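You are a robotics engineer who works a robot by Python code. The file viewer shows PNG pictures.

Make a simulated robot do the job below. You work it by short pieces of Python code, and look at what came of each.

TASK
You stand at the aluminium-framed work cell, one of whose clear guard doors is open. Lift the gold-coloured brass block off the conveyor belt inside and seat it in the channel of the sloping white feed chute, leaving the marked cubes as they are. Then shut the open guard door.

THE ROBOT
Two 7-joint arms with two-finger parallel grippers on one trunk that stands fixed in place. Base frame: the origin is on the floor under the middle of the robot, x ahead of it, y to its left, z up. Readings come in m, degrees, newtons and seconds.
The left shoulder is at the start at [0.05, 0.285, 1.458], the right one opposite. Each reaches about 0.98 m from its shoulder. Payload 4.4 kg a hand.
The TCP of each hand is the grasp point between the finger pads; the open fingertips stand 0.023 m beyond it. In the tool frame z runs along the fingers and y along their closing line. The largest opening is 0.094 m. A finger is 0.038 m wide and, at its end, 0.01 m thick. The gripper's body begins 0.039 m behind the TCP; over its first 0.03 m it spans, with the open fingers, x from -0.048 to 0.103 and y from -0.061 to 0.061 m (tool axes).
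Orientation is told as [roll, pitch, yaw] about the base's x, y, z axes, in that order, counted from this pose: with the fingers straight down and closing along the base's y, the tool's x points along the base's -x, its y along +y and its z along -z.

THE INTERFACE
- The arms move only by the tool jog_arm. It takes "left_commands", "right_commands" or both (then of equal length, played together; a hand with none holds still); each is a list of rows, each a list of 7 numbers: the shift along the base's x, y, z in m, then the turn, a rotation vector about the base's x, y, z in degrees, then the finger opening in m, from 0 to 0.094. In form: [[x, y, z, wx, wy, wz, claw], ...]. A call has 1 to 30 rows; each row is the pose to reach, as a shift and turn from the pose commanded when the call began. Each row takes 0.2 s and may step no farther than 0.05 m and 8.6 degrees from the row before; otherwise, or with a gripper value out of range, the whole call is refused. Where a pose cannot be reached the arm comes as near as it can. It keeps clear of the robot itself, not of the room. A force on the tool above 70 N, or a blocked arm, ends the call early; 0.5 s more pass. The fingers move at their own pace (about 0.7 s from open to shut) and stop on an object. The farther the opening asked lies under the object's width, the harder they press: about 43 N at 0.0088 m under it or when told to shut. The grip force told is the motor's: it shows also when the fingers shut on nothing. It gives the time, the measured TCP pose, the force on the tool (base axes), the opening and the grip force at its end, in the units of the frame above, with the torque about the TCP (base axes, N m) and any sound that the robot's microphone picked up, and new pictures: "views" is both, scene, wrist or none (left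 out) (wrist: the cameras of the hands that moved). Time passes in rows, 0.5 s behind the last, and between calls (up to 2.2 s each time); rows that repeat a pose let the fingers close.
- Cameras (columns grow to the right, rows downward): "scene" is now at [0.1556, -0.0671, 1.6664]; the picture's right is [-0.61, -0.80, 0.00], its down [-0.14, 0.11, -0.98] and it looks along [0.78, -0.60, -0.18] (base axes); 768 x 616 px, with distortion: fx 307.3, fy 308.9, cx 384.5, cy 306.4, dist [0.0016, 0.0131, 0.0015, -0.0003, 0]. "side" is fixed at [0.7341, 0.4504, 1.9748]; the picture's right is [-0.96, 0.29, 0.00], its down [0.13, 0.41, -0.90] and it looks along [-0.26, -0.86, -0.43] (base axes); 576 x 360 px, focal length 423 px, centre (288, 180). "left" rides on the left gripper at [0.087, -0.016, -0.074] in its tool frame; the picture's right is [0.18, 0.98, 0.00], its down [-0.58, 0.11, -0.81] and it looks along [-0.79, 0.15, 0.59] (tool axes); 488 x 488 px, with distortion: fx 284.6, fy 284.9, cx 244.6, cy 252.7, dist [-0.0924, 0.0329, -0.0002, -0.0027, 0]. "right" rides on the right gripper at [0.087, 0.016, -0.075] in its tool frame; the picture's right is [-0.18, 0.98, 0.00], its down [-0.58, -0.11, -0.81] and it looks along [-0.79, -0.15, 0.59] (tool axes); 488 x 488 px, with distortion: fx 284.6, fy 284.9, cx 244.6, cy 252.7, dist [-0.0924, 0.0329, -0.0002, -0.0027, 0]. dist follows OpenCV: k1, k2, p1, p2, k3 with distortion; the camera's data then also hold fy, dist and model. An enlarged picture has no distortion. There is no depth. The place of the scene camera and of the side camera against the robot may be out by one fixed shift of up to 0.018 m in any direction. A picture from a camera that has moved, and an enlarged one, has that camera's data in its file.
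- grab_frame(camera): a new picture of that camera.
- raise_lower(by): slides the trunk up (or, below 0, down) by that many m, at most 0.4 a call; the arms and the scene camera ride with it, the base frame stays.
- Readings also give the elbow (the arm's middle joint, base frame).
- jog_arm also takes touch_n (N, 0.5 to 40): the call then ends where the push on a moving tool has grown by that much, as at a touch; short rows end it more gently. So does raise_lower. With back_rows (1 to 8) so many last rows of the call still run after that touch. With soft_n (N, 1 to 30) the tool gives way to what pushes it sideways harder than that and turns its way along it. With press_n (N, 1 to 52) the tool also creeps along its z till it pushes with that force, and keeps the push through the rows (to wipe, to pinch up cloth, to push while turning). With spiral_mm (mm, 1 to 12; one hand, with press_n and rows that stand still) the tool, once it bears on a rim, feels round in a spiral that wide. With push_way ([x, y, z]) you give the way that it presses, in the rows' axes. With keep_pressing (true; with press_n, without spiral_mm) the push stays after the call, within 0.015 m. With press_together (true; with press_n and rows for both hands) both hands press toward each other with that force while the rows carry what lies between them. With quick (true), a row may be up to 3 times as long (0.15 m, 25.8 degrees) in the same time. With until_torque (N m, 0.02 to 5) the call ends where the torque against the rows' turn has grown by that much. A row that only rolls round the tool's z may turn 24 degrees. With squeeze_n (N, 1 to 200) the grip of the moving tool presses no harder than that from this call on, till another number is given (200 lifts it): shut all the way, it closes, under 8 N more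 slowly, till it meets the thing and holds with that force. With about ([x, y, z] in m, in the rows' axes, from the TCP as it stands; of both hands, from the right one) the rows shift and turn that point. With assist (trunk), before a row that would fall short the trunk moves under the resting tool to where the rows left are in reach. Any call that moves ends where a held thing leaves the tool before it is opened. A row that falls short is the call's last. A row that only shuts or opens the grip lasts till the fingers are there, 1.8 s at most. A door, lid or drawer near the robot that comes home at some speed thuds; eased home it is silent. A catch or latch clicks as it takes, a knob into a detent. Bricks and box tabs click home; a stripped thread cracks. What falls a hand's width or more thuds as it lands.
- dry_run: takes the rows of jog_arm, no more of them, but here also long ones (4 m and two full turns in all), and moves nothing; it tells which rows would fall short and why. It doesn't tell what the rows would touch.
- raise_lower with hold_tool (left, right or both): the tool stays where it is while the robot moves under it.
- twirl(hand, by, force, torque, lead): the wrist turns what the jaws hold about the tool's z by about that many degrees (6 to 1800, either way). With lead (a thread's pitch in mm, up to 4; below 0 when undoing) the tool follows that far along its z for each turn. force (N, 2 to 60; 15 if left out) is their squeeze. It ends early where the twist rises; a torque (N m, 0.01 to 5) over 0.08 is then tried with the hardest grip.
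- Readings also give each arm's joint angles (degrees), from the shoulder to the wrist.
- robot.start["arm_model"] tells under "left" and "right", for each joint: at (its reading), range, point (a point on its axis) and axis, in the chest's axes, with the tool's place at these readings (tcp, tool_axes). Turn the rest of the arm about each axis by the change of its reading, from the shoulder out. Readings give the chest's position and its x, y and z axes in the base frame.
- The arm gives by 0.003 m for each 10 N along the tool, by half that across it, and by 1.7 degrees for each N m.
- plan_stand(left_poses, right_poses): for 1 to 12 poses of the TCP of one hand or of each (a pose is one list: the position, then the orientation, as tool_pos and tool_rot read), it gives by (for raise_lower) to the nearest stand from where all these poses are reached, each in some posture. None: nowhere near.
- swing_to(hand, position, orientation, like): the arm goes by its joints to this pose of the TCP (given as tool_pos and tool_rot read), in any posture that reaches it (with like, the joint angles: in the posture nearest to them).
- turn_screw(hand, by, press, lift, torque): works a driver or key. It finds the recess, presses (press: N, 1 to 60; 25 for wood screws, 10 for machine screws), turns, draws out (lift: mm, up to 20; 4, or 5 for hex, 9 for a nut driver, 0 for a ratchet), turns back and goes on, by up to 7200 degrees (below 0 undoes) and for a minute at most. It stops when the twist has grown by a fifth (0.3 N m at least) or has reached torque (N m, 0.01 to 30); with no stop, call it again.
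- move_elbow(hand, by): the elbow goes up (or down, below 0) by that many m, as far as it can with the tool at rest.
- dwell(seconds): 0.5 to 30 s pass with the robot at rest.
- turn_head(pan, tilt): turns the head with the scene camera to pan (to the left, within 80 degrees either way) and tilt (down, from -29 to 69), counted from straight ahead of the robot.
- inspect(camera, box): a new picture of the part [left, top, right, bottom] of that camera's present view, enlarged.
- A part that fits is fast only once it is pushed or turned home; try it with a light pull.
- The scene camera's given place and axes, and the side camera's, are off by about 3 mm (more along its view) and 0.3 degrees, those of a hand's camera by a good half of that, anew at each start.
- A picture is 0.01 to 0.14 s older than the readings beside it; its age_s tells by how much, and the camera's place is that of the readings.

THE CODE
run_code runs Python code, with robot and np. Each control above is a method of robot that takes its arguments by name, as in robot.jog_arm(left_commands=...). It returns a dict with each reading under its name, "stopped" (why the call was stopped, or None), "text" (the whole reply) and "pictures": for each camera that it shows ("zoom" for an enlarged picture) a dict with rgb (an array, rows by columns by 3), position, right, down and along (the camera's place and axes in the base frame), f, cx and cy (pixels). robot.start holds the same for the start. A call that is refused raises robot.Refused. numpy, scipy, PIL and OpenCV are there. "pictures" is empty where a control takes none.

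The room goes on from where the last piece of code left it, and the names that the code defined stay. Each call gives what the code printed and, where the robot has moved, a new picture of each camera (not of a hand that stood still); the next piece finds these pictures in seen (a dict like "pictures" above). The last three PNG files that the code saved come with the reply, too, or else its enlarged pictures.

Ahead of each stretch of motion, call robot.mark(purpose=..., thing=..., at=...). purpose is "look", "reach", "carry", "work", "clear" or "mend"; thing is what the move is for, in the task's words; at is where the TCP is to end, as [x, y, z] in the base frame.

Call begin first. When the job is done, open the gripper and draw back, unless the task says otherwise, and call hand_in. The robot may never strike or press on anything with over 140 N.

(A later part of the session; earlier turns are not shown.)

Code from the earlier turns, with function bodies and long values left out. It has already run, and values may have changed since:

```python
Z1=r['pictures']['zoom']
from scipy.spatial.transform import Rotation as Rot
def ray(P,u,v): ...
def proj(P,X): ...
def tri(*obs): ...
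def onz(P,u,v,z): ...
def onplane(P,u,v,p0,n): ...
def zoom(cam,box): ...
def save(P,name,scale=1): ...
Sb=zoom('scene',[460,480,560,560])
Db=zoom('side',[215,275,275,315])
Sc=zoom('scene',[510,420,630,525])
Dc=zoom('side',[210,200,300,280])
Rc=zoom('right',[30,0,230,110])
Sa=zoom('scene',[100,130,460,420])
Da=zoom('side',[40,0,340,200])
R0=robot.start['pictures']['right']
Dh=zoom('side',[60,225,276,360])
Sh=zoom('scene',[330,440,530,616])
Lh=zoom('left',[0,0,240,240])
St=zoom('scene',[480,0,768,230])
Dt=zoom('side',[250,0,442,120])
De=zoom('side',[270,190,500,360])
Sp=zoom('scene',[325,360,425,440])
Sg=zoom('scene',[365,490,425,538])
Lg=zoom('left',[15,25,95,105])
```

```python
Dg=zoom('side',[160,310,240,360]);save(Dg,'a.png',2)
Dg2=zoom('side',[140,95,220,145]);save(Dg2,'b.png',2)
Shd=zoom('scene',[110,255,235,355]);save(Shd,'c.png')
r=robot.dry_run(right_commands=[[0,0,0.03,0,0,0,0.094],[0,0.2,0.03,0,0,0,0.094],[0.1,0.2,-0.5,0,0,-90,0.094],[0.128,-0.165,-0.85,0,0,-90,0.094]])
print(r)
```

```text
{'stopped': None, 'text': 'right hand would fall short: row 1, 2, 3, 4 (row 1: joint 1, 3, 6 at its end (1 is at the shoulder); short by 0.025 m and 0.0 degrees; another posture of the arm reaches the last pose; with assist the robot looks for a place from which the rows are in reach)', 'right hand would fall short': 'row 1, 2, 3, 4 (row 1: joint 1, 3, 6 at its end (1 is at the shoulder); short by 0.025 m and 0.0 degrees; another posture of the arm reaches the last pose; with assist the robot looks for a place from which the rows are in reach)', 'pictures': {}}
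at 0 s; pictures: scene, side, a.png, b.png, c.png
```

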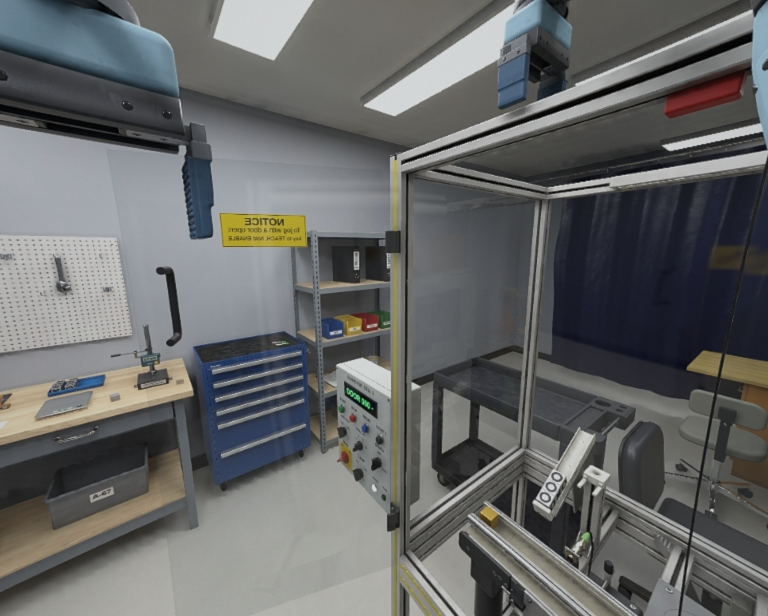

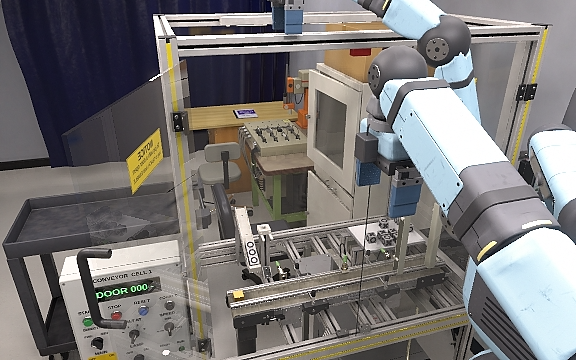

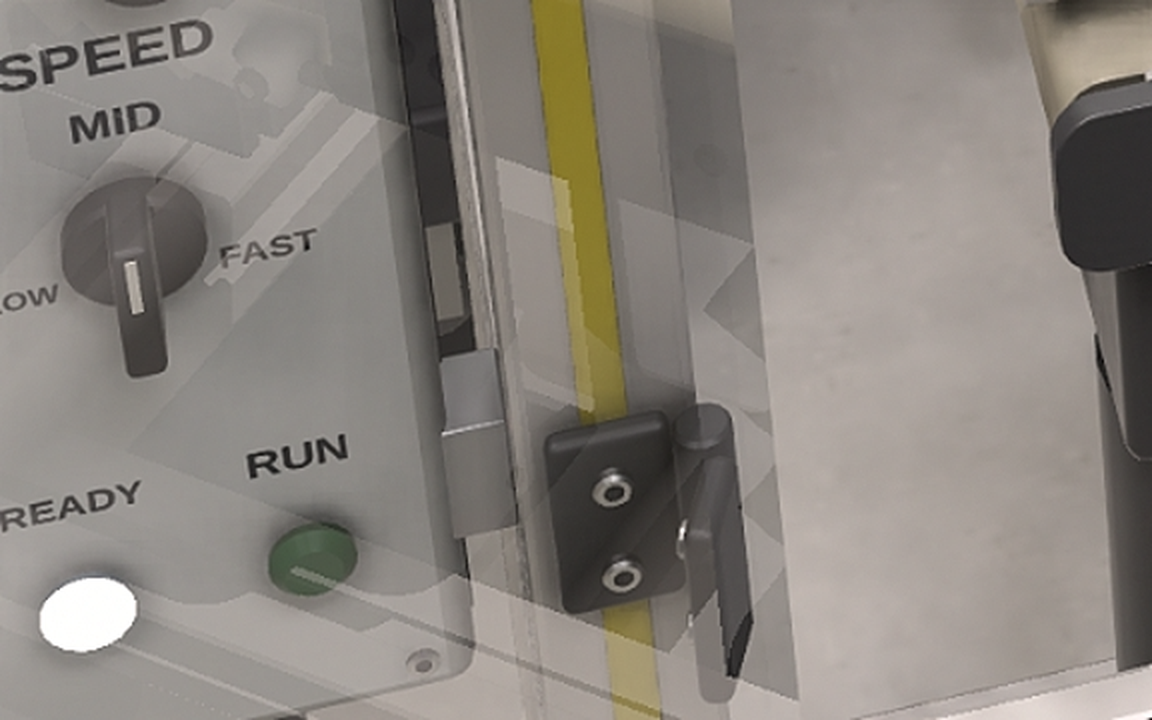

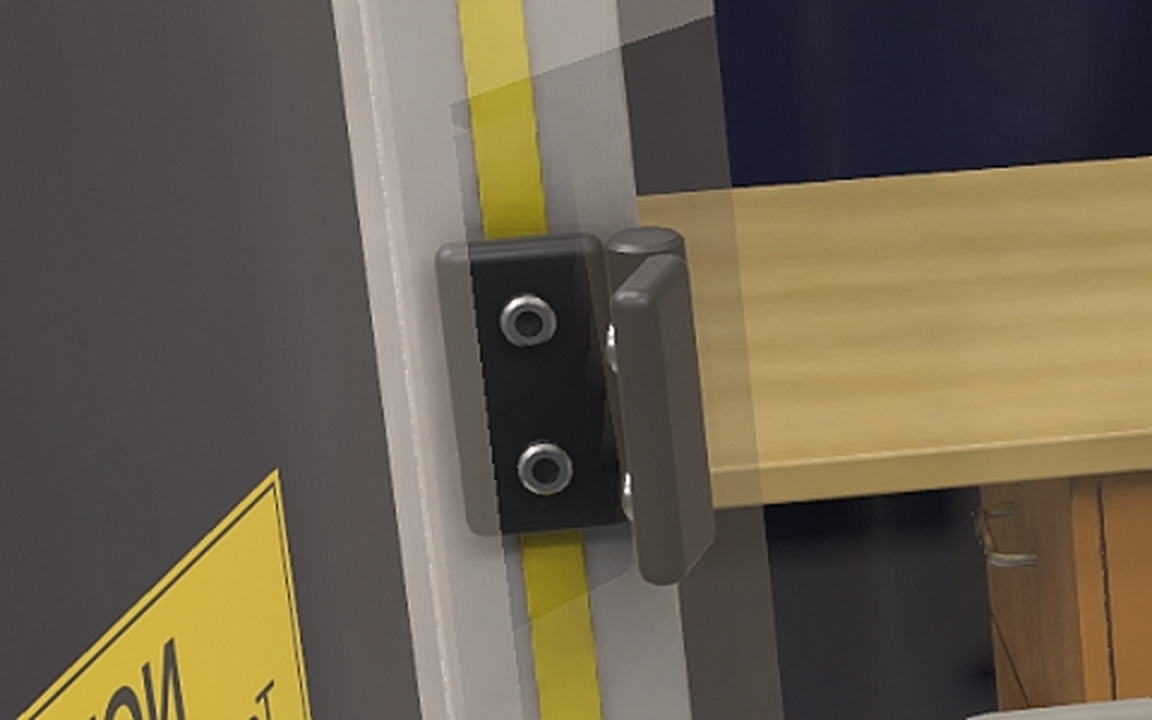

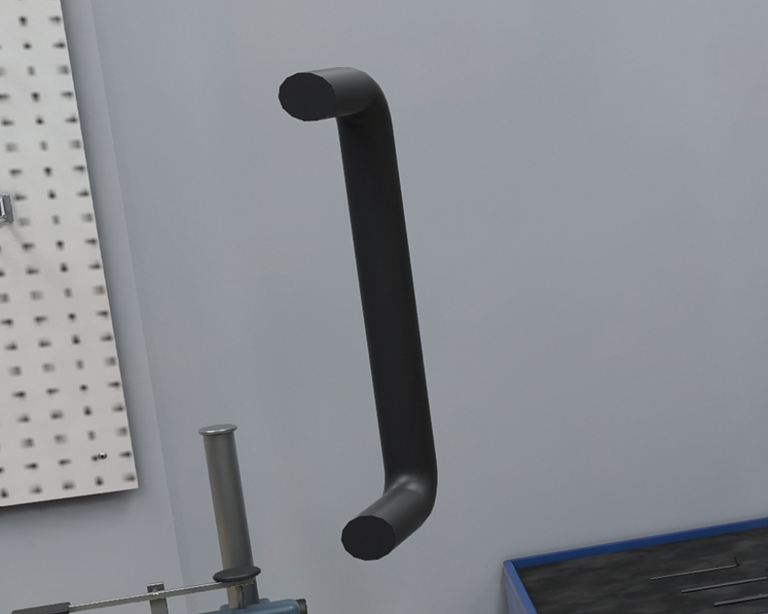

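```python
from scipy.optimize import least_squares
h=lambda a,b:(a/2,b/2)
F={
'b1':[('S',Sb,213,207),('D',Db,180,153),('R',Rc,*h(799,200))],
'b2':[('S',Sb,156,252),('D',Db,193,207),('R',Rc,*h(854,188))],
'b3':[('S',Sb,238,313),('D',Db,278,192),('R',Rc,*h(838,118))],
'b4':[('S',Sb,296,266),('D',Db,262,137),('R',Rc,*h(782,130))],
'tipL':[('S',Sc,443,47),('D',Dc,*h(399,68)),('R',Rc,*h(92,250))],
'tipR':[('S',Sc,531,83),('D',Dc,*h(485,56)),('R',Rc,*h(32,152))],
's1':[('S',Sc,458,130),('D',Dc,*h(458,140))],
's2':[('S',Sc,377,271),('D',Dc,*h(500,314))],
'O3':[('S',Sc,308,333),('D',Dc,*h(534,401)),('R',Rc,*h(425,83))],
'O2':[('S',Sc,273,392),('D',Dc,*h(551,469)),('R',Rc,*h(486,61))],
'O1':[('S',Sc,238,451),('D',Dc,*h(568,542)),('R',Rc,*h(546,38))],
'post':[('S',Sc,541,309),('D',Dc,*h(655,248))],
'doorTop':[('S',Sa,20,45),('D',Da,*h(115,485))],
'n1':[('S',Sa,252,176),('D',Da,*h(346,575))],
'n2':[('S',Sa,435,180),('D',Da,*h(467,458))],
'n3':[('S',Sa,438,248),('D',Da,*h(482,567))],
'n4':[('S',Sa,259,247),('D',Da,*h(369,700))],
'hinge':[('S',Sg,411,259),('D',Dg,*h(702,425)),('L',Lg,*h(332,458))],
'hscrew':[('S',Sg,345,251),('D',Dg,*h(612,490)),('L',Lg,*h(402,541))],
'pscrew':[('S',Sg,300,302),('D',Dg,*h(423,662)),('L',Lg,*h(481,620))],
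'run':[('S',Sg,226,110),('D',Dg,*h(311,571)),('L',Lg,*h(470,788))],
'ps_tl':[('S',Sp,89,66),('D',Dh,*h(19,316)),('L',Lh,*h(169,952))],
'ps_tr':[('S',Sp,486,311),('D',Dh,*h(625,213))],
'start':[('S',Sp,117,380),('D',Dh,*h(146,521)),('L',Lh,*h(243,795))],
'reset':[('S',Sp,298,530),('D',Dh,*h(444,462)),('L',Lh,*h(164,632))],
'hdlT':[('S',Shd,306,96),('D',Dh,*h(264,152))],
'hdlB':[('S',Shd,368,538),('D',Dh,*h(345,531))],
'fs1':[('S',St,74,153),('D',Dt,*h(244,45))],
'fs2':[('S',St,112,133),('D',Dt,*h(296,45))],
}
def corr(P,c):
    Q=dict(P);Rm=Rot.from_rotvec(c[3:6]).as_matrix()
    Q['position']=np.array(P['position'])+c[:3]
    for k in('right','down','along'):Q[k]=Rm@np.array(P[k])
    return Q
names=list(F);cams=['S','D','R','L']
def unpack(x):
    C={c:x[3+6*i:9+6*i].copy() for i,c in enumerate(cams)}
    for c in 'SD':C[c][:3]+=x[:3]
    return C,x[27:].reshape(-1,3)
def res(x):
    C,X=unpack(x);r=list(x[:3]/0.01)
    for i,c in enumerate(cams):
        s=1 if c in 'SD' else .55
        r+=list(x[3+6*i:6+6*i]/(0.003*s))+list(x[6+6*i:9+6*i]/np.radians(.3*s))
    for n,Xi in zip(names,X):
        for c,P,u,v in F[n]:
            r+=list((proj(corr(P,C[c]),Xi)-[u,v])/1.2)
    a,b=X[names.index('fs1')],X[names.index('fs2')]
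    r.append(((a[0]+b[0])/2-0.4301)/0.001)
    return np.array(r)
x0=np.concatenate([np.zeros(27)]+[tri(*[o[1:] for o in F[n]])[0] for n in names])
s=least_squares(res,x0)
C,X=unpack(s.x);print(s.cost,s.x[:3])
for c in cams:print(c,C[c][:3],np.degrees(C[c][3:]))
PT=dict(zip(names,X))
for n in names:print(n,PT[n],[np.round(proj(corr(P,C[c]),PT[n])-[u,v],1) for c,P,u,v in F[n]])
```

```text
13.436674582080654 [ 0.0017 -0.0052  0.0018]
S [ 0.0036 -0.0069  0.0009] [ 0.4182 -0.0178 -0.0987]
D [ 0.     -0.0039  0.0029] [-0.1045  0.1772  0.0839]
R [-0.0003  0.0001  0.0003] [ 0.0063  0.0292 -0.0565]
L [ 0.0002  0.     -0.0004] [-0.0765 -0.0103 -0.0095]
b1 [ 0.5733 -0.7403  0.9761] [array([ 0.7, -0.7]), array([-0.1,  0.8]), array([ 1. , -0.6])]
b2 [ 0.5739 -0.7076  0.9764] [array([ 0.2, -0.8]), array([0.5, 1. ]), array([-0.4, -0.1])]
b3 [ 0.541  -0.7068  0.9773] [array([-0.5,  1. ]), array([-0.4, -1.3]), array([-0.2,  0.4])]
b4 [ 0.5405 -0.7404  0.9766] [array([0. , 0.1]), array([ 0. , -0.1]), array([0.2, 0.3])]
tipL [ 0.4923 -1.0918  1.1167] [array([-0.1, -0.2]), array([-0.1,  0.4]), array([-0.2, -0.3])]
tipR [ 0.4511 -1.0914  1.1166] [array([-0.3, -0.1]), array([0.8, 0.4]), array([-0.5,  0.4])]
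s1 [ 0.4715 -1.0626  1.091 ] [array([ 0.1, -0.2]), array([0.1, 0.4])]
s2 [ 0.4715 -0.9774  1.0495] [array([ 0. , -0.1]), array([0. , 0.1])]
O3 [ 0.4721 -0.9052  1.0505] [array([-0.1,  0.1]), array([-0.3, -0.3]), array([-0.1, -0.4])]
O2 [ 0.4721 -0.8738  1.0357] [array([ 0.2, -0.3]), array([-0.2,  0.5]), array([ 0.2, -0.3])]
O1 [ 0.472  -0.843   1.0212] [array([-0.1,  0.5]), array([ 0., -1.]), array([0.1, 0.5])]
post [ 0.4014 -0.9711  1.0756] [array([-0.1,  0.1]), array([-0.1, -0.3])]
doorTop [ 0.8426 -0.0475  1.8225] [array([ 0., -0.]), array([-0.,  0.])]
n1 [ 0.7949 -0.1867  1.7318] [array([-0.2,  0.5]), array([ 0. , -0.6])]
n2 [ 0.742  -0.3273  1.7327] [array([ 0. , -0.1]), array([-0. ,  0.1])]
n3 [ 0.7419 -0.327   1.6726] [array([ 0.2, -0.6]), array([-0. ,  0.7])]
n4 [ 0.7945 -0.1866  1.6731] [array([-0.2,  0.5]), array([-0. , -0.5])]
hinge [ 0.6855 -0.5118  1.0115] [array([0.2, 0.4]), array([-0.6, -1.4]), array([0.9, 0.1])]
hscrew [ 0.7048 -0.5102  0.9999] [array([ 0. , -0.2]), array([0. , 0.3]), array([ 0.1, -0.3])]
pscrew [ 0.7466 -0.5309  0.943 ] [array([-0.2,  0.7]), array([ 0. , -0.7]), array([-0.7,  1.1])]
run [ 0.7663 -0.5257  0.9802] [array([-0.5, -0.2]), array([-0.2,  0.3]), array([-0.7, -0.8])]
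ps_tl [ 1.0257 -0.5325  1.2802] [array([ 0.2, -0. ]), array([0.1, 0.2]), array([0.3, 0.5])]
ps_tr [ 0.7464 -0.5318  1.2805] [array([-0.,  0.]), array([-0. , -0.2])]
start [ 0.9931 -0.5232  1.1506] [array([ 0.1, -0.5]), array([0.3, 1.1]), array([-0.2, -0.3])]
reset [ 0.8511 -0.5222  1.1509] [array([ 0.5, -0.8]), array([0.5, 1.7]), array([ 0.8, -0.6])]
hdlT [ 0.8284 -0.0913  1.6325] [array([ 0. , -0.1]), array([0. , 0.2])]
hdlB [ 0.8286 -0.0916  1.5018] [array([ 0.1, -0.1]), array([0.1, 0.3])]
fs1 [ 0.4403 -0.4971  1.9215] [array([-0. ,  0.1]), array([ 0.1, -0.1])]
fs2 [ 0.42   -0.4975  1.9216] [array([-0.1,  0.4]), array([ 0.5, -0.7])]
at 0 s; pictures: none, as the robot has not moved
```

```python
cS=lambda P:corr(P,C['S']);cD=lambda P:corr(P,C['D']);cR=lambda P:corr(P,C['R']);cL=lambda P:corr(P,C['L'])
ex,ey,ez=np.eye(3)
print('post top',tri((cS(Sa),616,55),(cD(Da),*h(463,137))),tri((cS(Sa),638,47),(cD(Da),*h(528,134))))
print('red',tri((cS(St),512,316),(cD(Dt),*h(612,338))),tri((cS(St),684,270),(cD(Dt),*h(725,331))))
print('sill corner',tri((cS(Sh),278,415),(cL(Lg),*h(574,205))))
# vertical edge of shut door
def vline(a,b):
    (o1,d1),(o2,d2)=ray(*a),ray(*b)
    t=np.linalg.solve(np.array([d1[:2],-d2[:2]]).T,(o2-o1)[:2]);return o1+t[0]*d1,o2+t[1]*d2
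print('door edge',vline((cS(Z1),700,613),(cD(De),*h(453,618))),vline((cS(St),730,610),(cD(De),*h(511,2))))
for y in(-0.52,):
    for p in[(0,228),(0,320),(900,197),(900,278)]:print('beam D',onplane(cD(Dt),*h(*p),[0,y,0],ey))
    for p in[(0,326),(0,392),(690,70),(700,175)]:print('beam S',onplane(cS(St),*p,[0,y,0],ey))
for p in[(343,0),(327,280),(212,0),(275,285),(275,0),(297,280)]:print('beam R',onz(cR(R0),*p,1.86))
print('fingertip',tri((cS(St),60,284),(cD(Dt),*h(211,205))),tri((cS(St),134,259),(cD(Dt),*h(313,203))))
# block bottom
print('block bottom',onplane(cS(Sb),292,346,PT['b4'],ex))
# rails
print('far rail end',tri((cS(Sb),203,165),(cD(Db),126,145)),tri((cS(Sb),184,184),(cD(Db),128,170)))
print('near rail end',tri((cS(Sb),88,258),(cD(Db),154,256)))
for p in[(776,240),(797,233),(802,228),(872,208),(878,215),(900,210)]:print('rail R',onz(cR(Rc),*h(*p),0.975))
Rb=zoom('right',[165,0,225,60]);save(Rb,'a.png',2)
Rch=zoom('right',[30,0,110,60]);save(Rch,'b.png',2)
Sct=zoom('scene',[560,420,620,468]);save(Sct,'c.png')
```

```text
post top (array([ 0.7223, -0.5215,  1.8652]), [0.0005, 0.0005]) (array([ 0.6857, -0.5204,  1.865 ]), [0.0003, 0.0003])
red (array([ 0.2652, -0.5442,  1.8034]), [0.0001, 0.0001]) (array([ 0.2169, -0.539 ,  1.804 ]), [0.0013, 0.0013])
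sill corner (array([ 0.6865, -0.5231,  0.8603]), [0.0014, 0.0014])
door edge (array([ 0.1915, -0.5227,  1.2395]), array([ 0.1915, -0.5227,  0.8679])) (array([ 0.1896, -0.5274,  1.6828]), array([ 0.1896, -0.5274,  1.4263]))
beam D [ 0.5275 -0.52    1.8586]
beam D [ 0.5288 -0.52    1.8256]
beam D [ 0.1517 -0.52    1.8583]
beam D [ 0.1475 -0.52    1.8262]
beam S [ 0.4989 -0.52    1.8626]
beam S [ 0.4967 -0.52    1.8255]
beam S [ 0.2223 -0.52    1.8607]
beam S [ 0.2155 -0.52    1.8265]
beam R [ 0.3667 -0.5221  1.86  ]
beam R [ 0.519  -0.5205  1.86  ]
beam R [ 0.3605 -0.5577  1.86  ]
beam R [ 0.5192 -0.5565  1.86  ]
beam R [ 0.3636 -0.5406  1.86  ]
beam R [ 0.5151 -0.541   1.86  ]
fingertip (array([ 0.4502, -0.5059,  1.8659]), [0.0001, 0.0001]) (array([ 0.4096, -0.5078,  1.8649]), [0.0002, 0.0002])
block bottom [ 0.5405 -0.7414  0.9436]
far rail end (array([ 0.5917, -0.7611,  0.9681]), [0.0, 0.0]) (array([ 0.5929, -0.7514,  0.9642]), [0.0004, 0.0004])
near rail end (array([ 0.592 , -0.6942,  0.9681]), [0.0004, 0.0004])
rail R [ 0.5903 -0.7626  0.975 ]
rail R [ 0.5893 -0.7486  0.975 ]
rail R [ 0.5875 -0.7447  0.975 ]
rail R [ 0.5857 -0.6995  0.975 ]
rail R [ 0.5897 -0.6969  0.975 ]
rail R [ 0.5898 -0.683   0.975 ]
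at 0 s; pictures: a.png, b.png, c.png
```

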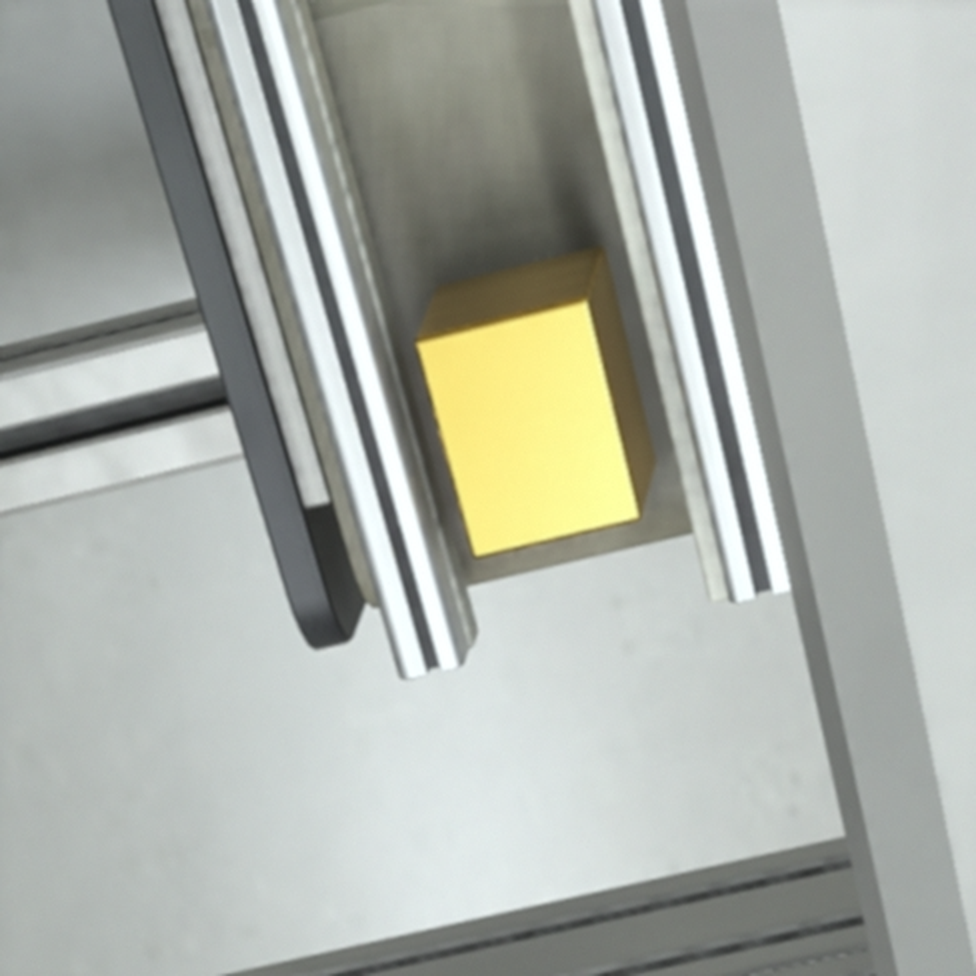

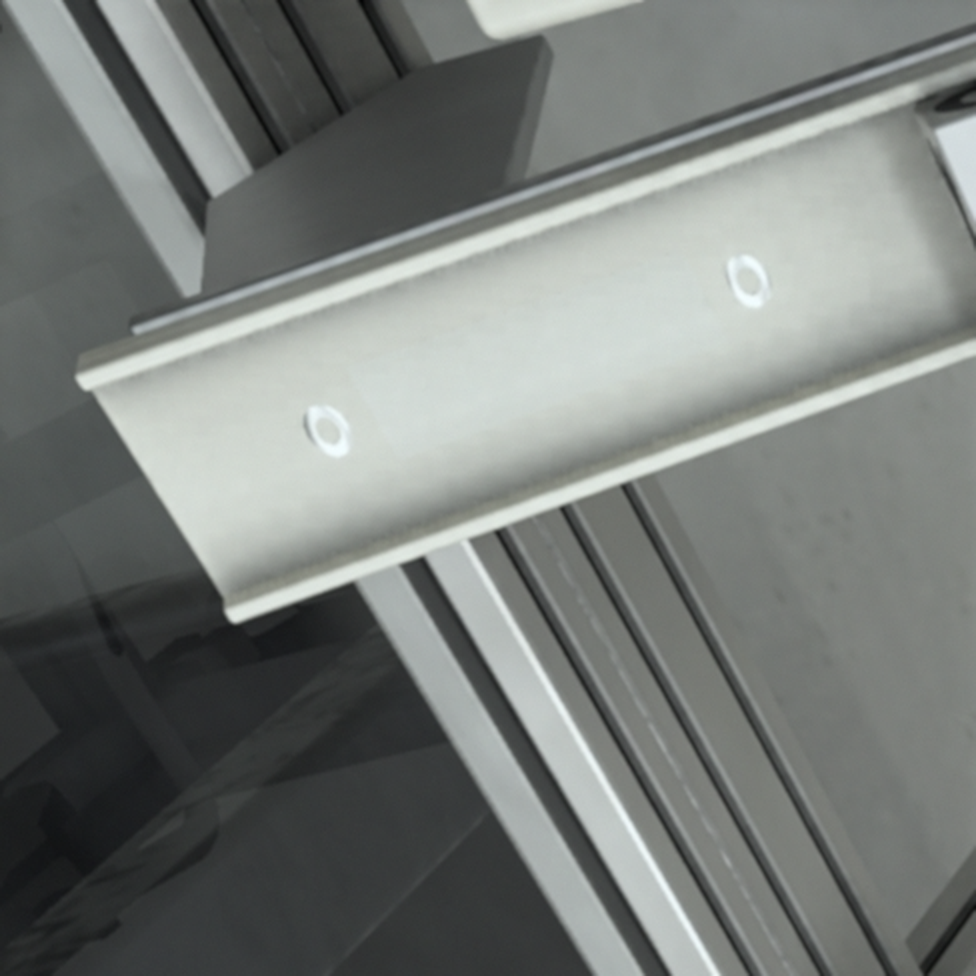

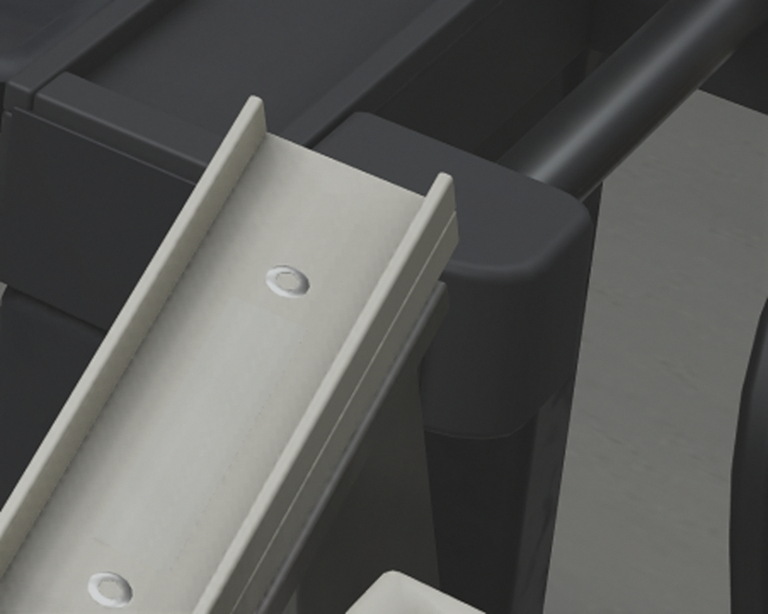

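```python
AM=robot.start['arm_model']
def fk(side,q,cz=1.4582):
    m=AM[side];R=np.eye(3);t=np.array([0,0.0006,cz]);pts=[];axs=[]
    for i in range(7):
        p=np.array(m['point'][i]);a=np.array(m['axis'][i]);a=a/np.linalg.norm(a)
        pts.append(R@p+t);axs.append(R@a)
        Ri=Rot.from_rotvec(a*np.radians(q[i]-m['at'][i])).as_matrix()
        t=t+R@(p-Ri@p);R=R@Ri
    return R@np.array(m['tcp'])+t,R@np.array(m['tool_axes']).T,np.array(pts),np.array(axs)
T0=np.diag([-1.,1,-1])
def RM(rpy):return Rot.from_euler('xyz',rpy,degrees=True).as_matrix()@T0
def RPY(R):return Rot.from_matrix(R@T0).as_euler('xyz',degrees=True)
def ik(side,q,p,R,cz,n=60):
    q=np.array(q,float);rg=np.array(AM[side]['range'])
    for _ in range(n):
        P,Rr,pts,axs=fk(side,q,cz)
        e=np.r_[p-P,0.3*Rot.from_matrix(R@Rr.T).as_rotvec()]
        if np.linalg.norm(e)<1e-5:break
        J=np.r_[np.cross(axs,P-pts).T,0.3*axs.T];free=np.ones(7)
        for k in range(3):
            Jf=J*free;dq=np.degrees(Jf.T@np.linalg.solve(Jf@Jf.T+1e-4*np.eye(6),e))
            bad=((q+dq>rg[:,1])&(dq>0))|((q+dq<rg[:,0])&(dq<0))
            if not bad.any():break
            free[bad]=0
        q=np.clip(q+dq*min(1,5/(np.abs(dq).max()+1e-9)),rg[:,0],rg[:,1])
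    return q,np.linalg.norm(e)
from scipy.interpolate import PchipInterpolator
def path(p0,R0_,wps,step=0.04,astep=7.5,ease=True):
    # wps: (pos,R,gap); smooth rows through them, relative to (p0,R0_)
    K=[np.r_[0,0,0,0,0,0,wps[0][3] if len(wps[0])>3 else wps[0][2]]]
    for w in wps:K.append(np.r_[np.array(w[0])-p0,Rot.from_matrix(w[1]@R0_.T).as_rotvec(degrees=True),w[2]])
    K=np.array(K);d=np.diff(K,axis=0)
    s=np.r_[0,np.cumsum(np.maximum(np.maximum(np.linalg.norm(d[:,:3],axis=1)/step,np.linalg.norm(d[:,3:6],axis=1)/astep),1e-3))]
    f=PchipInterpolator(s,K);n=int(np.ceil(s[-1]))+(2 if ease else 0)
    while True:
        w=np.ones(n)
        if ease and n>=4:w[0]=w[-1]=.35;w[1]=w[-2]=.7
        rows=f(np.cumsum(w)/w.sum()*s[-1]);dd=np.diff(np.vstack([K[0],rows]),axis=0)
        if np.linalg.norm(dd[:,:3],axis=1).max()<0.049 and np.linalg.norm(dd[:,3:6],axis=1).max()<8.5:break
        n+=1
    rows[:,6]=np.clip(rows[:,6],0,0.094)
    return rows.tolist()
def sim(side,q,p0,R0_,rows,cz,every=1):
    for i,r in enumerate(rows):
        p=p0+r[:3];R=Rot.from_rotvec(r[3:6],degrees=True).as_matrix()@R0_
        q,e=ik(side,q,p,R,cz);_,_,pts,_=fk(side,q,cz)
        if i%every==0 or i==len(rows)-1:print(i,np.round(p,3),np.round(q),'e%.3f'%e,'elb',np.round(pts[3],2),'wr',np.round(pts[5],2),'edge %.3f'%edge_clear(pts))
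    return q
def edge_clear(pts):
    E=np.array([0.19,-0.52]);m=9
    for a,b in((1,3),(3,5)):
        for t in np.linspace(0,1,40):m=min(m,np.linalg.norm((pts[a]*(1-t)+pts[b]*t)[:2]-E))
    return m
def rv(x,y,z):return Rot.from_rotvec([x,y,z],degrees=True).as_matrix()
pR=np.array(robot.start['right_tool_pos']);RR=RM([0,0,0]);qR=robot.start['right_joint angles']
wA=[([0.475,-0.555,1.915],rv(-8,-18,0)@RM([0,0,0]),0.094),([0.52,-0.47,1.925],rv(-8,-24,0)@RM([0,0,10]),0.094),([0.54,-0.37,1.89],rv(-5,-22,0)@RM([0,0,25]),0.094)]
rowsA=path(pR,RR,wA)
q=sim('right',qR,pR,RR,rowsA,1.4582)
for r in rowsA:
    R=rv(*r[3:6])@RR;p=pR+r[:3]
    print([np.round((p+R@[x,y,0.023])[1:],3) for y in(-0.057,0.047) for x in(-.019,.019)])
print(robot.dry_run(right_commands=rowsA)['text'])
p1=np.array(wA[-1][0])-[0,0,.22];R1=wA[-1][1]
wC=[([0.53,-0.40,1.48],rv(-5,-12,0)@RM([0,0,50]),0.08),([0.545,-0.62,1.22],RM([0,0,82]),0.07),([0.557,-0.724,1.08],RM([0,0,90]),0.064)]
rowsC=path(p1,R1,wC);q=sim('right',q,p1,R1,rowsC,1.2382,2)
p2=np.array(wC[-1][0]);R2=wC[-1][1]
q=sim('right',q,p2,R2,path(p2,R2,[([0.557,-0.724,0.982],R2,.06),([0.55,-0.73,1.07],R2,.06),([0.472,-0.92,1.11],rv(-25.5,0,0)@R2,.06),([0.472,-0.943,1.055],rv(-25.5,0,0)@R2,.06)]),1.2382,2)
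```

```text
0 [ 0.436 -0.561  1.889] [165.   2. 131.  52.  12. 113. 137.] e0.000 elb [ 0.17 -0.32  1.86] wr [ 0.43 -0.56  2.05] edge 0.134
1 [ 0.447 -0.561  1.899] [166.   2. 131.  52.  14. 108. 138.] e0.000 elb [ 0.17 -0.31  1.86] wr [ 0.42 -0.55  2.06] edge 0.136
2 [ 0.463 -0.558  1.91 ] [166.   1. 132.  52.  16. 102. 139.] e0.000 elb [ 0.16 -0.31  1.86] wr [ 0.42 -0.54  2.07] edge 0.140
3 [ 0.48  -0.552  1.917] [166.   1. 133.  51.  18.  98. 141.] e0.000 elb [ 0.17 -0.31  1.86] wr [ 0.43 -0.53  2.07] edge 0.148
4 [ 0.5   -0.52   1.922] [166.  -1. 135.  51.  19.  96. 140.] e0.000 elb [ 0.17 -0.29  1.86] wr [ 0.44 -0.5   2.07] edge 0.170
5 [ 0.517 -0.478  1.925] [166.  -4. 137.  53.  21.  94. 139.] e0.000 elb [ 0.17 -0.27  1.86] wr [ 0.45 -0.46  2.07] edge 0.198
6 [ 0.528 -0.443  1.922] [166.  -6. 140.  54.  22.  94. 137.] e0.000 elb [ 0.17 -0.25  1.86] wr [ 0.46 -0.42  2.07] edge 0.220
7 [ 0.536 -0.408  1.91 ] [167.  -9. 142.  57.  23.  93. 134.] e0.000 elb [ 0.16 -0.23  1.86] wr [ 0.47 -0.39  2.06] edge 0.243
8 [ 0.539 -0.383  1.897] [167. -11. 144.  60.  23.  92. 132.] e0.000 elb [ 0.16 -0.22  1.86] wr [ 0.48 -0.37  2.05] edge 0.260
9 [ 0.54 -0.37  1.89] [168. -12. 145.  61.  23.  92. 131.] e0.000 elb [ 0.15 -0.21  1.86] wr [ 0.48 -0.36  2.04] edge 0.269
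[array([-0.619,  1.869]), array([-0.619,  1.867]), array([-0.515,  1.866]), array([-0.515,  1.864])]
[array([-0.619,  1.883]), array([-0.619,  1.877]), array([-0.515,  1.876]), array([-0.515,  1.87 ])]
[array([-0.617,  1.899]), array([-0.617,  1.889]), array([-0.514,  1.887]), array([-0.514,  1.877])]
[array([-0.611,  1.91 ]), array([-0.612,  1.897]), array([-0.508,  1.895]), array([-0.509,  1.882])]
[array([-0.578,  1.918]), array([-0.582,  1.904]), array([-0.476,  1.9  ]), array([-0.479,  1.886])]
[array([-0.534,  1.923]), array([-0.541,  1.908]), array([-0.432,  1.902]), array([-0.439,  1.888])]
[array([-0.496,  1.92 ]), array([-0.506,  1.906]), array([-0.396,  1.898]), array([-0.406,  1.884])]
[array([-0.457,  1.908]), array([-0.47 ,  1.895]), array([-0.36 ,  1.885]), array([-0.373,  1.871])]
[array([-0.429,  1.895]), array([-0.444,  1.883]), array([-0.334,  1.871]), array([-0.35 ,  1.859])]
[array([-0.415,  1.888]), array([-0.431,  1.876]), array([-0.322,  1.863]), array([-0.338,  1.852])]
every row is in reach
0 [ 0.539 -0.37   1.655] [168. -12. 146.  64.  23.  91. 128.] e0.000 elb [ 0.15 -0.2   1.64] wr [ 0.48 -0.36  1.81] edge 0.270
2 [ 0.534 -0.377  1.586] [170. -15. 147.  76.  22.  84. 116.] e0.000 elb [ 0.14 -0.19  1.64] wr [ 0.49 -0.36  1.74] edge 0.274
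4 [ 0.53  -0.392  1.511] [169. -16. 147.  87.  22.  78. 103.] e0.000 elb [ 0.15 -0.18  1.63] wr [ 0.49 -0.38  1.67] edge 0.274
6 [ 0.53  -0.415  1.443] [166. -14. 147.  93.  22.  72.  92.] e0.000 elb [ 0.16 -0.19  1.63] wr [ 0.5 -0.4  1.6] edge 0.264
8 [ 0.533 -0.459  1.382] [163.  -8. 147.  96.  19.  68.  81.] e0.000 elb [ 0.19 -0.23  1.63] wr [ 0.51 -0.45  1.54] edge 0.238
10 [ 0.537 -0.517  1.324] [158.  -1. 146.  95.  15.  64.  72.] e0.000 elb [ 0.22 -0.29  1.62] wr [ 0.53 -0.51  1.49] edge 0.205
12 [ 0.541 -0.577  1.267] [153.   8. 146.  92.  11.  61.  63.] e0.000 elb [ 0.25 -0.35  1.6 ] wr [ 0.54 -0.58  1.43] edge 0.173
14 [ 0.546 -0.63   1.207] [147.  15. 146.  88.   8.  58.  56.] e0.000 elb [ 0.28 -0.41  1.57] wr [ 0.55 -0.63  1.37] edge 0.144
16 [ 0.551 -0.677  1.145] [141.  22. 147.  83.   8.  54.  50.] e0.000 elb [ 0.31 -0.45  1.53] wr [ 0.55 -0.68  1.31] edge 0.122
18 [ 0.556 -0.716  1.091] [134.  26. 147.  77.  10.  52.  44.] e0.000 elb [ 0.33 -0.48  1.48] wr [ 0.56 -0.72  1.25] edge 0.113
19 [ 0.557 -0.724  1.08 ] [132.  27. 147.  76.  11.  52.  42.] e0.000 elb [ 0.33 -0.48  1.47] wr [ 0.56 -0.72  1.24] edge 0.112
0 [ 0.557 -0.724  1.057] [130.  27. 147.  76.  13.  50.  41.] e0.000 elb [ 0.35 -0.48  1.46] wr [ 0.56 -0.72  1.22] edge 0.116
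2 [ 0.557 -0.724  0.989] [121.  27. 147.  75.  22.  46.  35.] e0.000 elb [ 0.38 -0.48  1.41] wr [ 0.56 -0.72  1.15] edge 0.129
4 [ 0.555 -0.726  1.02 ] [124.  25. 145.  75.  22.  48.  35.] e0.000 elb [ 0.37 -0.48  1.43] wr [ 0.56 -0.73  1.18] edge 0.131
6 [ 0.545 -0.738  1.078] [129.  24. 141.  76.  21.  52.  35.] e0.000 elb [ 0.35 -0.47  1.47] wr [ 0.55 -0.74  1.24] edge 0.129
8 [ 0.514 -0.801  1.097] [130.  25. 135.  76.  18.  46.  33.] e0.000 elb [ 0.35 -0.48  1.47] wr [ 0.51 -0.77  1.26] edge 0.122
10 [ 0.481 -0.883  1.108] [128.  29. 130.  72.  16.  38.  31.] e0.000 elb [ 0.34 -0.5   1.45] wr [ 0.48 -0.82  1.26] edge 0.106
12 [ 0.472 -0.931  1.098] [125.  33. 129.  65.  15.  38.  30.] e0.000 elb [ 0.34 -0.53  1.42] wr [ 0.47 -0.86  1.24] edge 0.089
14 [ 0.472 -0.943  1.055] [120.  36. 132.  61.  16.  36.  30.] e0.000 elb [ 0.34 -0.55  1.39] wr [ 0.47 -0.87  1.2 ] edge 0.082
at 0 s; pictures: scene, side
```

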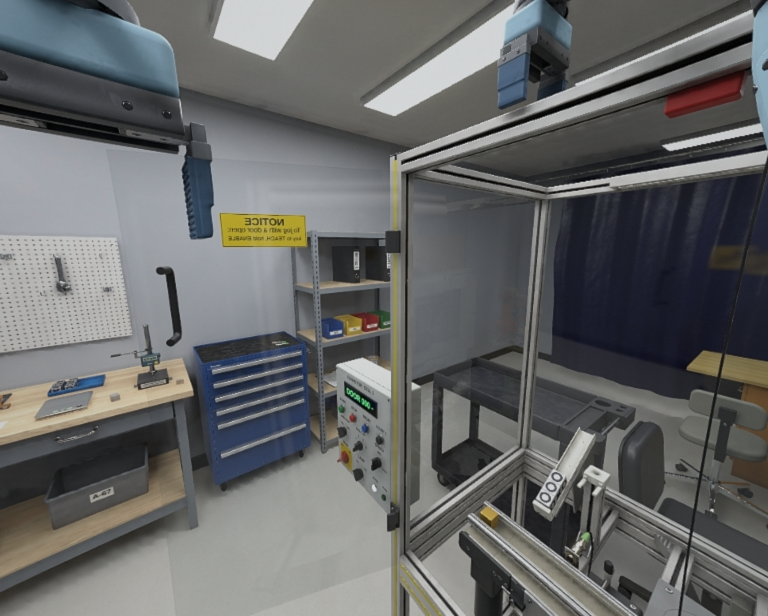

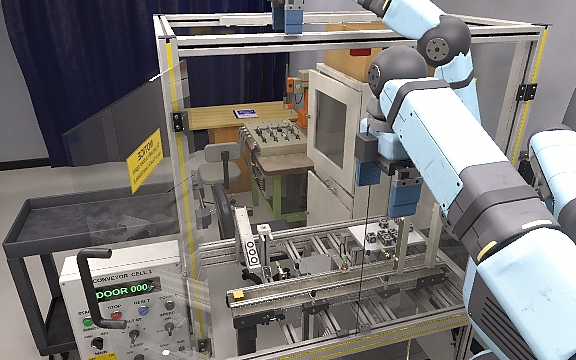

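```python
def show(r):
    global last
    last=r
    for k,v in r.items():
        if k not in('text','pictures','chest axes'):print(k,':',v)
robot.mark(purpose='reach',thing='brass block',at=[0.557,-0.724,0.982])
r=robot.jog_arm(right_commands=rowsA);show(r)
```

```text
stopped : None
clock : 2.5
left_tool_pos : [0.4289, -0.0607, 1.6966]
left_tool_rot : [-0.1, 0.0, 0.1]
left_contact_force : [0.1, 0.3, 0.8]
left_wrist_torque : [0.0, 0.0, -0.04]
left_finger_gap : 0.094
left_grasp_force : 0.0
left_joint angles : [120.8, 4.4, -68.5, 81.0, -60.3, 115.2, -90.6]
left_elbow : [0.4079, 0.2987, 1.6803]
right_tool_pos : [0.5412, -0.3709, 1.8911]
right_tool_rot : [-14.5, -17.9, 27.2]
right_contact_force : [0.4, -0.5, -0.3]
right_wrist_torque : [-0.01, -0.02, 0.0]
right_finger_gap : 0.0939
right_grasp_force : 0.1
right_joint angles : [161.3, -18.4, 127.8, 61.0, 38.0, 96.7, 122.8]
right_elbow : [0.1893, -0.1675, 1.8373]
right joints allow a turn about the tool's z of : [40.0, -300.0]
trunk travel left (down, up) : [-0.538, 0.026]
chest position : [0.0001, 0.0002, 1.458]
head pan, tilt : [-37.3, 10.3]
at 2 s; pictures: scene, right, side
```

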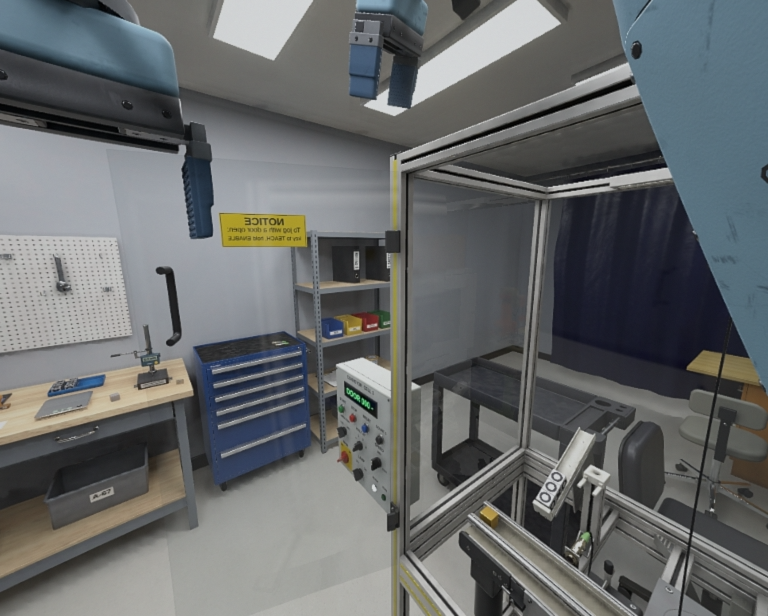

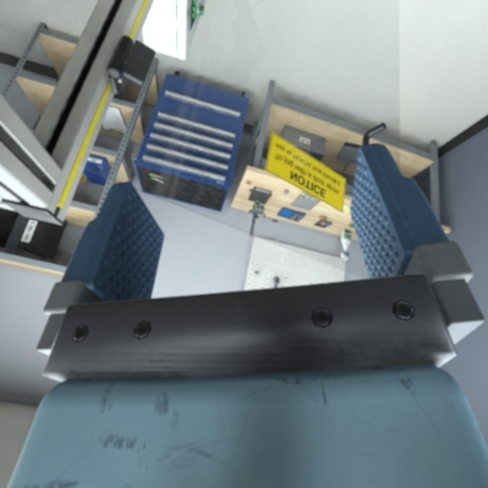

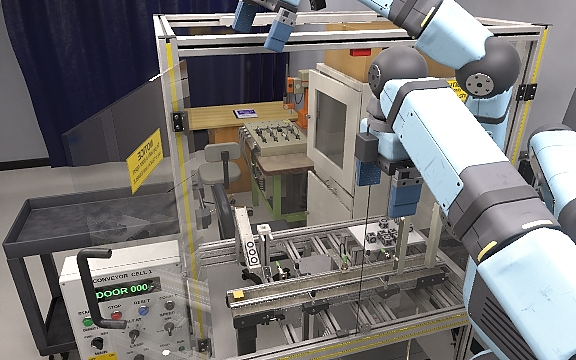

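```python
r=robot.raise_lower(by=-0.22);show(r)
def cur(side):return np.array(last[side+'_tool_pos']),RM(last[side+'_tool_rot'])
p1,R1=cur('right')
wC=[([0.54,-0.41,1.50],rv(-5,-12,0)@RM([0,0,48]),0.085,0.094),([0.55,-0.62,1.25],RM([0,0,80]),0.07),([0.557,-0.724,1.075],RM([0,0,90]),0.06)]
rowsC=path(p1,R1,wC);q=sim('right',last['right_joint angles'],p1,R1,rowsC,last['chest position'][2],3)
print(robot.dry_run(right_commands=rowsC)['text'])
```

```text
stopped : None
clock : 5.7
left_tool_pos : [0.4287, -0.0582, 1.4772]
left_tool_rot : [-0.2, 0.0, 0.0]
left_contact_force : [-0.4, 0.3, -0.5]
left_wrist_torque : [0.03, -0.03, 0.02]
left_finger_gap : 0.094
left_grasp_force : 0.0
left_joint angles : [120.8, 4.4, -68.5, 80.8, -60.2, 115.2, -90.7]
left_elbow : [0.4071, 0.2976, 1.4579]
right_tool_pos : [0.5401, -0.37, 1.6714]
right_tool_rot : [-14.5, -17.8, 27.2]
right_contact_force : [-0.7, 0.2, 0.1]
right_wrist_torque : [0.02, -0.02, 0.0]
right_finger_gap : 0.0939
right_grasp_force : 0.0
right_joint angles : [161.5, -18.3, 128.0, 61.0, 37.7, 96.7, 122.9]
right_elbow : [0.1894, -0.1684, 1.6154]
trunk travel left (down, up) : [-0.318, 0.246]
chest position : [0.0008, 0.0006, 1.2379]
head pan, tilt : [-37.3, 10.3]
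0 [ 0.54  -0.371  1.657] [162. -19. 129.  64.  37.  96. 120.] e0.000 elb [ 0.19 -0.16  1.62] wr [ 0.48 -0.36  1.81] edge 0.274
3 [ 0.54  -0.393  1.552] [162. -22. 133.  79.  33.  87. 101.] e0.000 elb [ 0.19 -0.14  1.61] wr [ 0.5  -0.38  1.71] edge 0.274
6 [ 0.541 -0.436  1.45 ] [159. -18. 136.  89.  30.  78.  84.] e0.000 elb [ 0.21 -0.17  1.61] wr [ 0.51 -0.43  1.61] edge 0.274
9 [ 0.544 -0.515  1.363] [154.  -7. 137.  91.  25.  71.  68.] e0.000 elb [ 0.25 -0.24  1.61] wr [ 0.53 -0.51  1.52] edge 0.240
12 [ 0.549 -0.6    1.276] [147.   4. 138.  87.  20.  66.  55.] e0.000 elb [ 0.29 -0.33  1.58] wr [ 0.55 -0.6   1.44] edge 0.203
15 [ 0.553 -0.666  1.179] [140.  15. 140.  83.  18.  59.  46.] e0.000 elb [ 0.32 -0.4   1.54] wr [ 0.55 -0.67  1.34] edge 0.159
18 [ 0.557 -0.718  1.087] [131.  24. 143.  77.  17.  53.  39.] e0.000 elb [ 0.35 -0.46  1.48] wr [ 0.56 -0.72  1.25] edge 0.129
19 [ 0.557 -0.724  1.075] [130.  25. 144.  76.  17.  52.  38.] e0.000 elb [ 0.35 -0.47  1.47] wr [ 0.56 -0.72  1.24] edge 0.126
every row is in reach
at 6 s; pictures: scene, right, left, side
```

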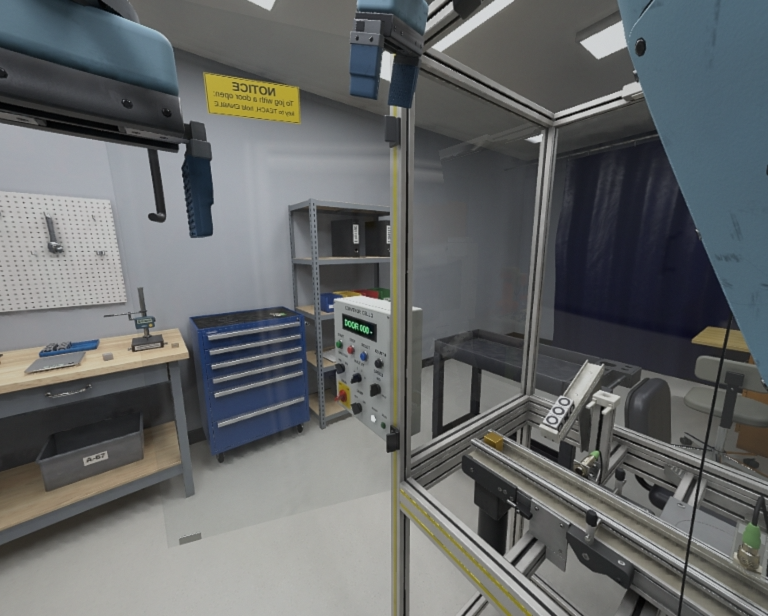

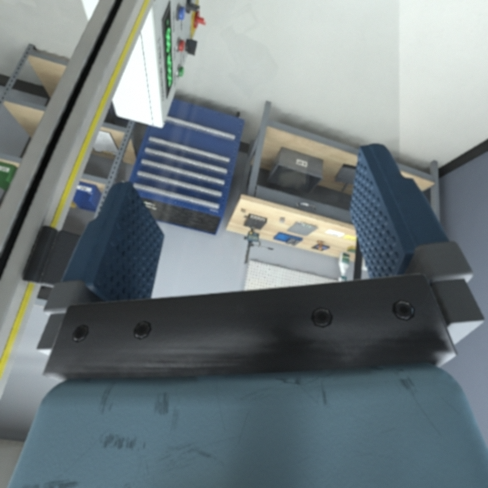

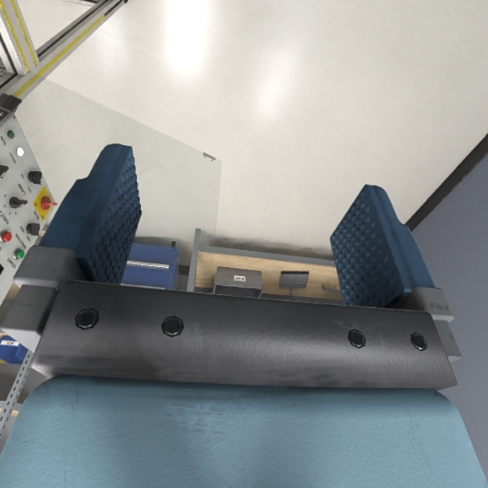

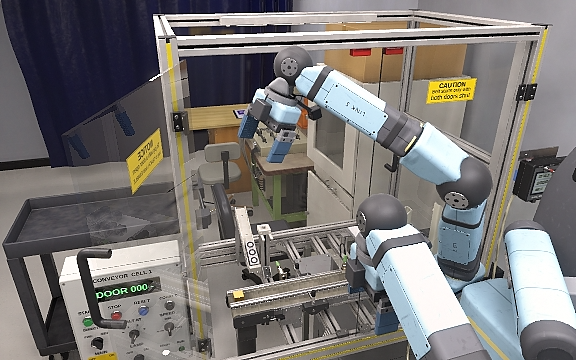

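```python
S1=seen['scene'];L1=seen['left']
S1c=zoom('scene',[520,355,640,451]);S1b=zoom('scene',[460,415,535,475]);S1d=zoom('scene',[140,480,240,560])
Dn=zoom('side',[420,70,484,110])
wC=[([0.54,-0.41,1.50],rv(-5,-12,0)@RM([0,0,48]),0.085,0.094),([0.55,-0.62,1.25],RM([0,0,80]),0.07),([0.557,-0.715,1.10],RM([0,0,90]),0.06),([0.557,-0.724,1.04],RM([0,0,90]),0.06)]
rowsC=path(p1,R1,wC)
r=robot.jog_arm(right_commands=rowsC);show(r)
save(S1c,'a.png');save(Dn,'b.png')
```

```text
stopped : None
clock : 10.4
left_tool_pos : [0.4292, -0.0588, 1.4768]
left_tool_rot : [-0.2, 0.0, 0.1]
left_contact_force : [-0.3, 0.3, 0.7]
left_wrist_torque : [0.01, 0.03, -0.01]
left_finger_gap : 0.094
left_grasp_force : 0.2
left_joint angles : [120.7, 4.4, -68.6, 81.0, -60.3, 115.1, -90.6]
left_elbow : [0.4078, 0.2987, 1.4615]
right_tool_pos : [0.5571, -0.7231, 1.0392]
right_tool_rot : [0.4, 0.2, 90.0]
right_contact_force : [0.8, -0.6, 0.2]
right_wrist_torque : [-0.01, -0.01, 0.03]
right_finger_gap : 0.0598
right_grasp_force : 0.0
right_joint angles : [117.8, 16.3, 132.1, 75.8, 42.6, 56.0, 24.0]
right_elbow : [0.4105, -0.4148, 1.4123]
right joints allow a turn about the tool's z of : [160.0, -210.0]
trunk travel left (down, up) : [-0.318, 0.246]
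chest position : [0.0007, 0.0003, 1.2383]
head pan, tilt : [-37.3, 10.3]
at 10 s; pictures: scene, right, side, a.png, b.png
```

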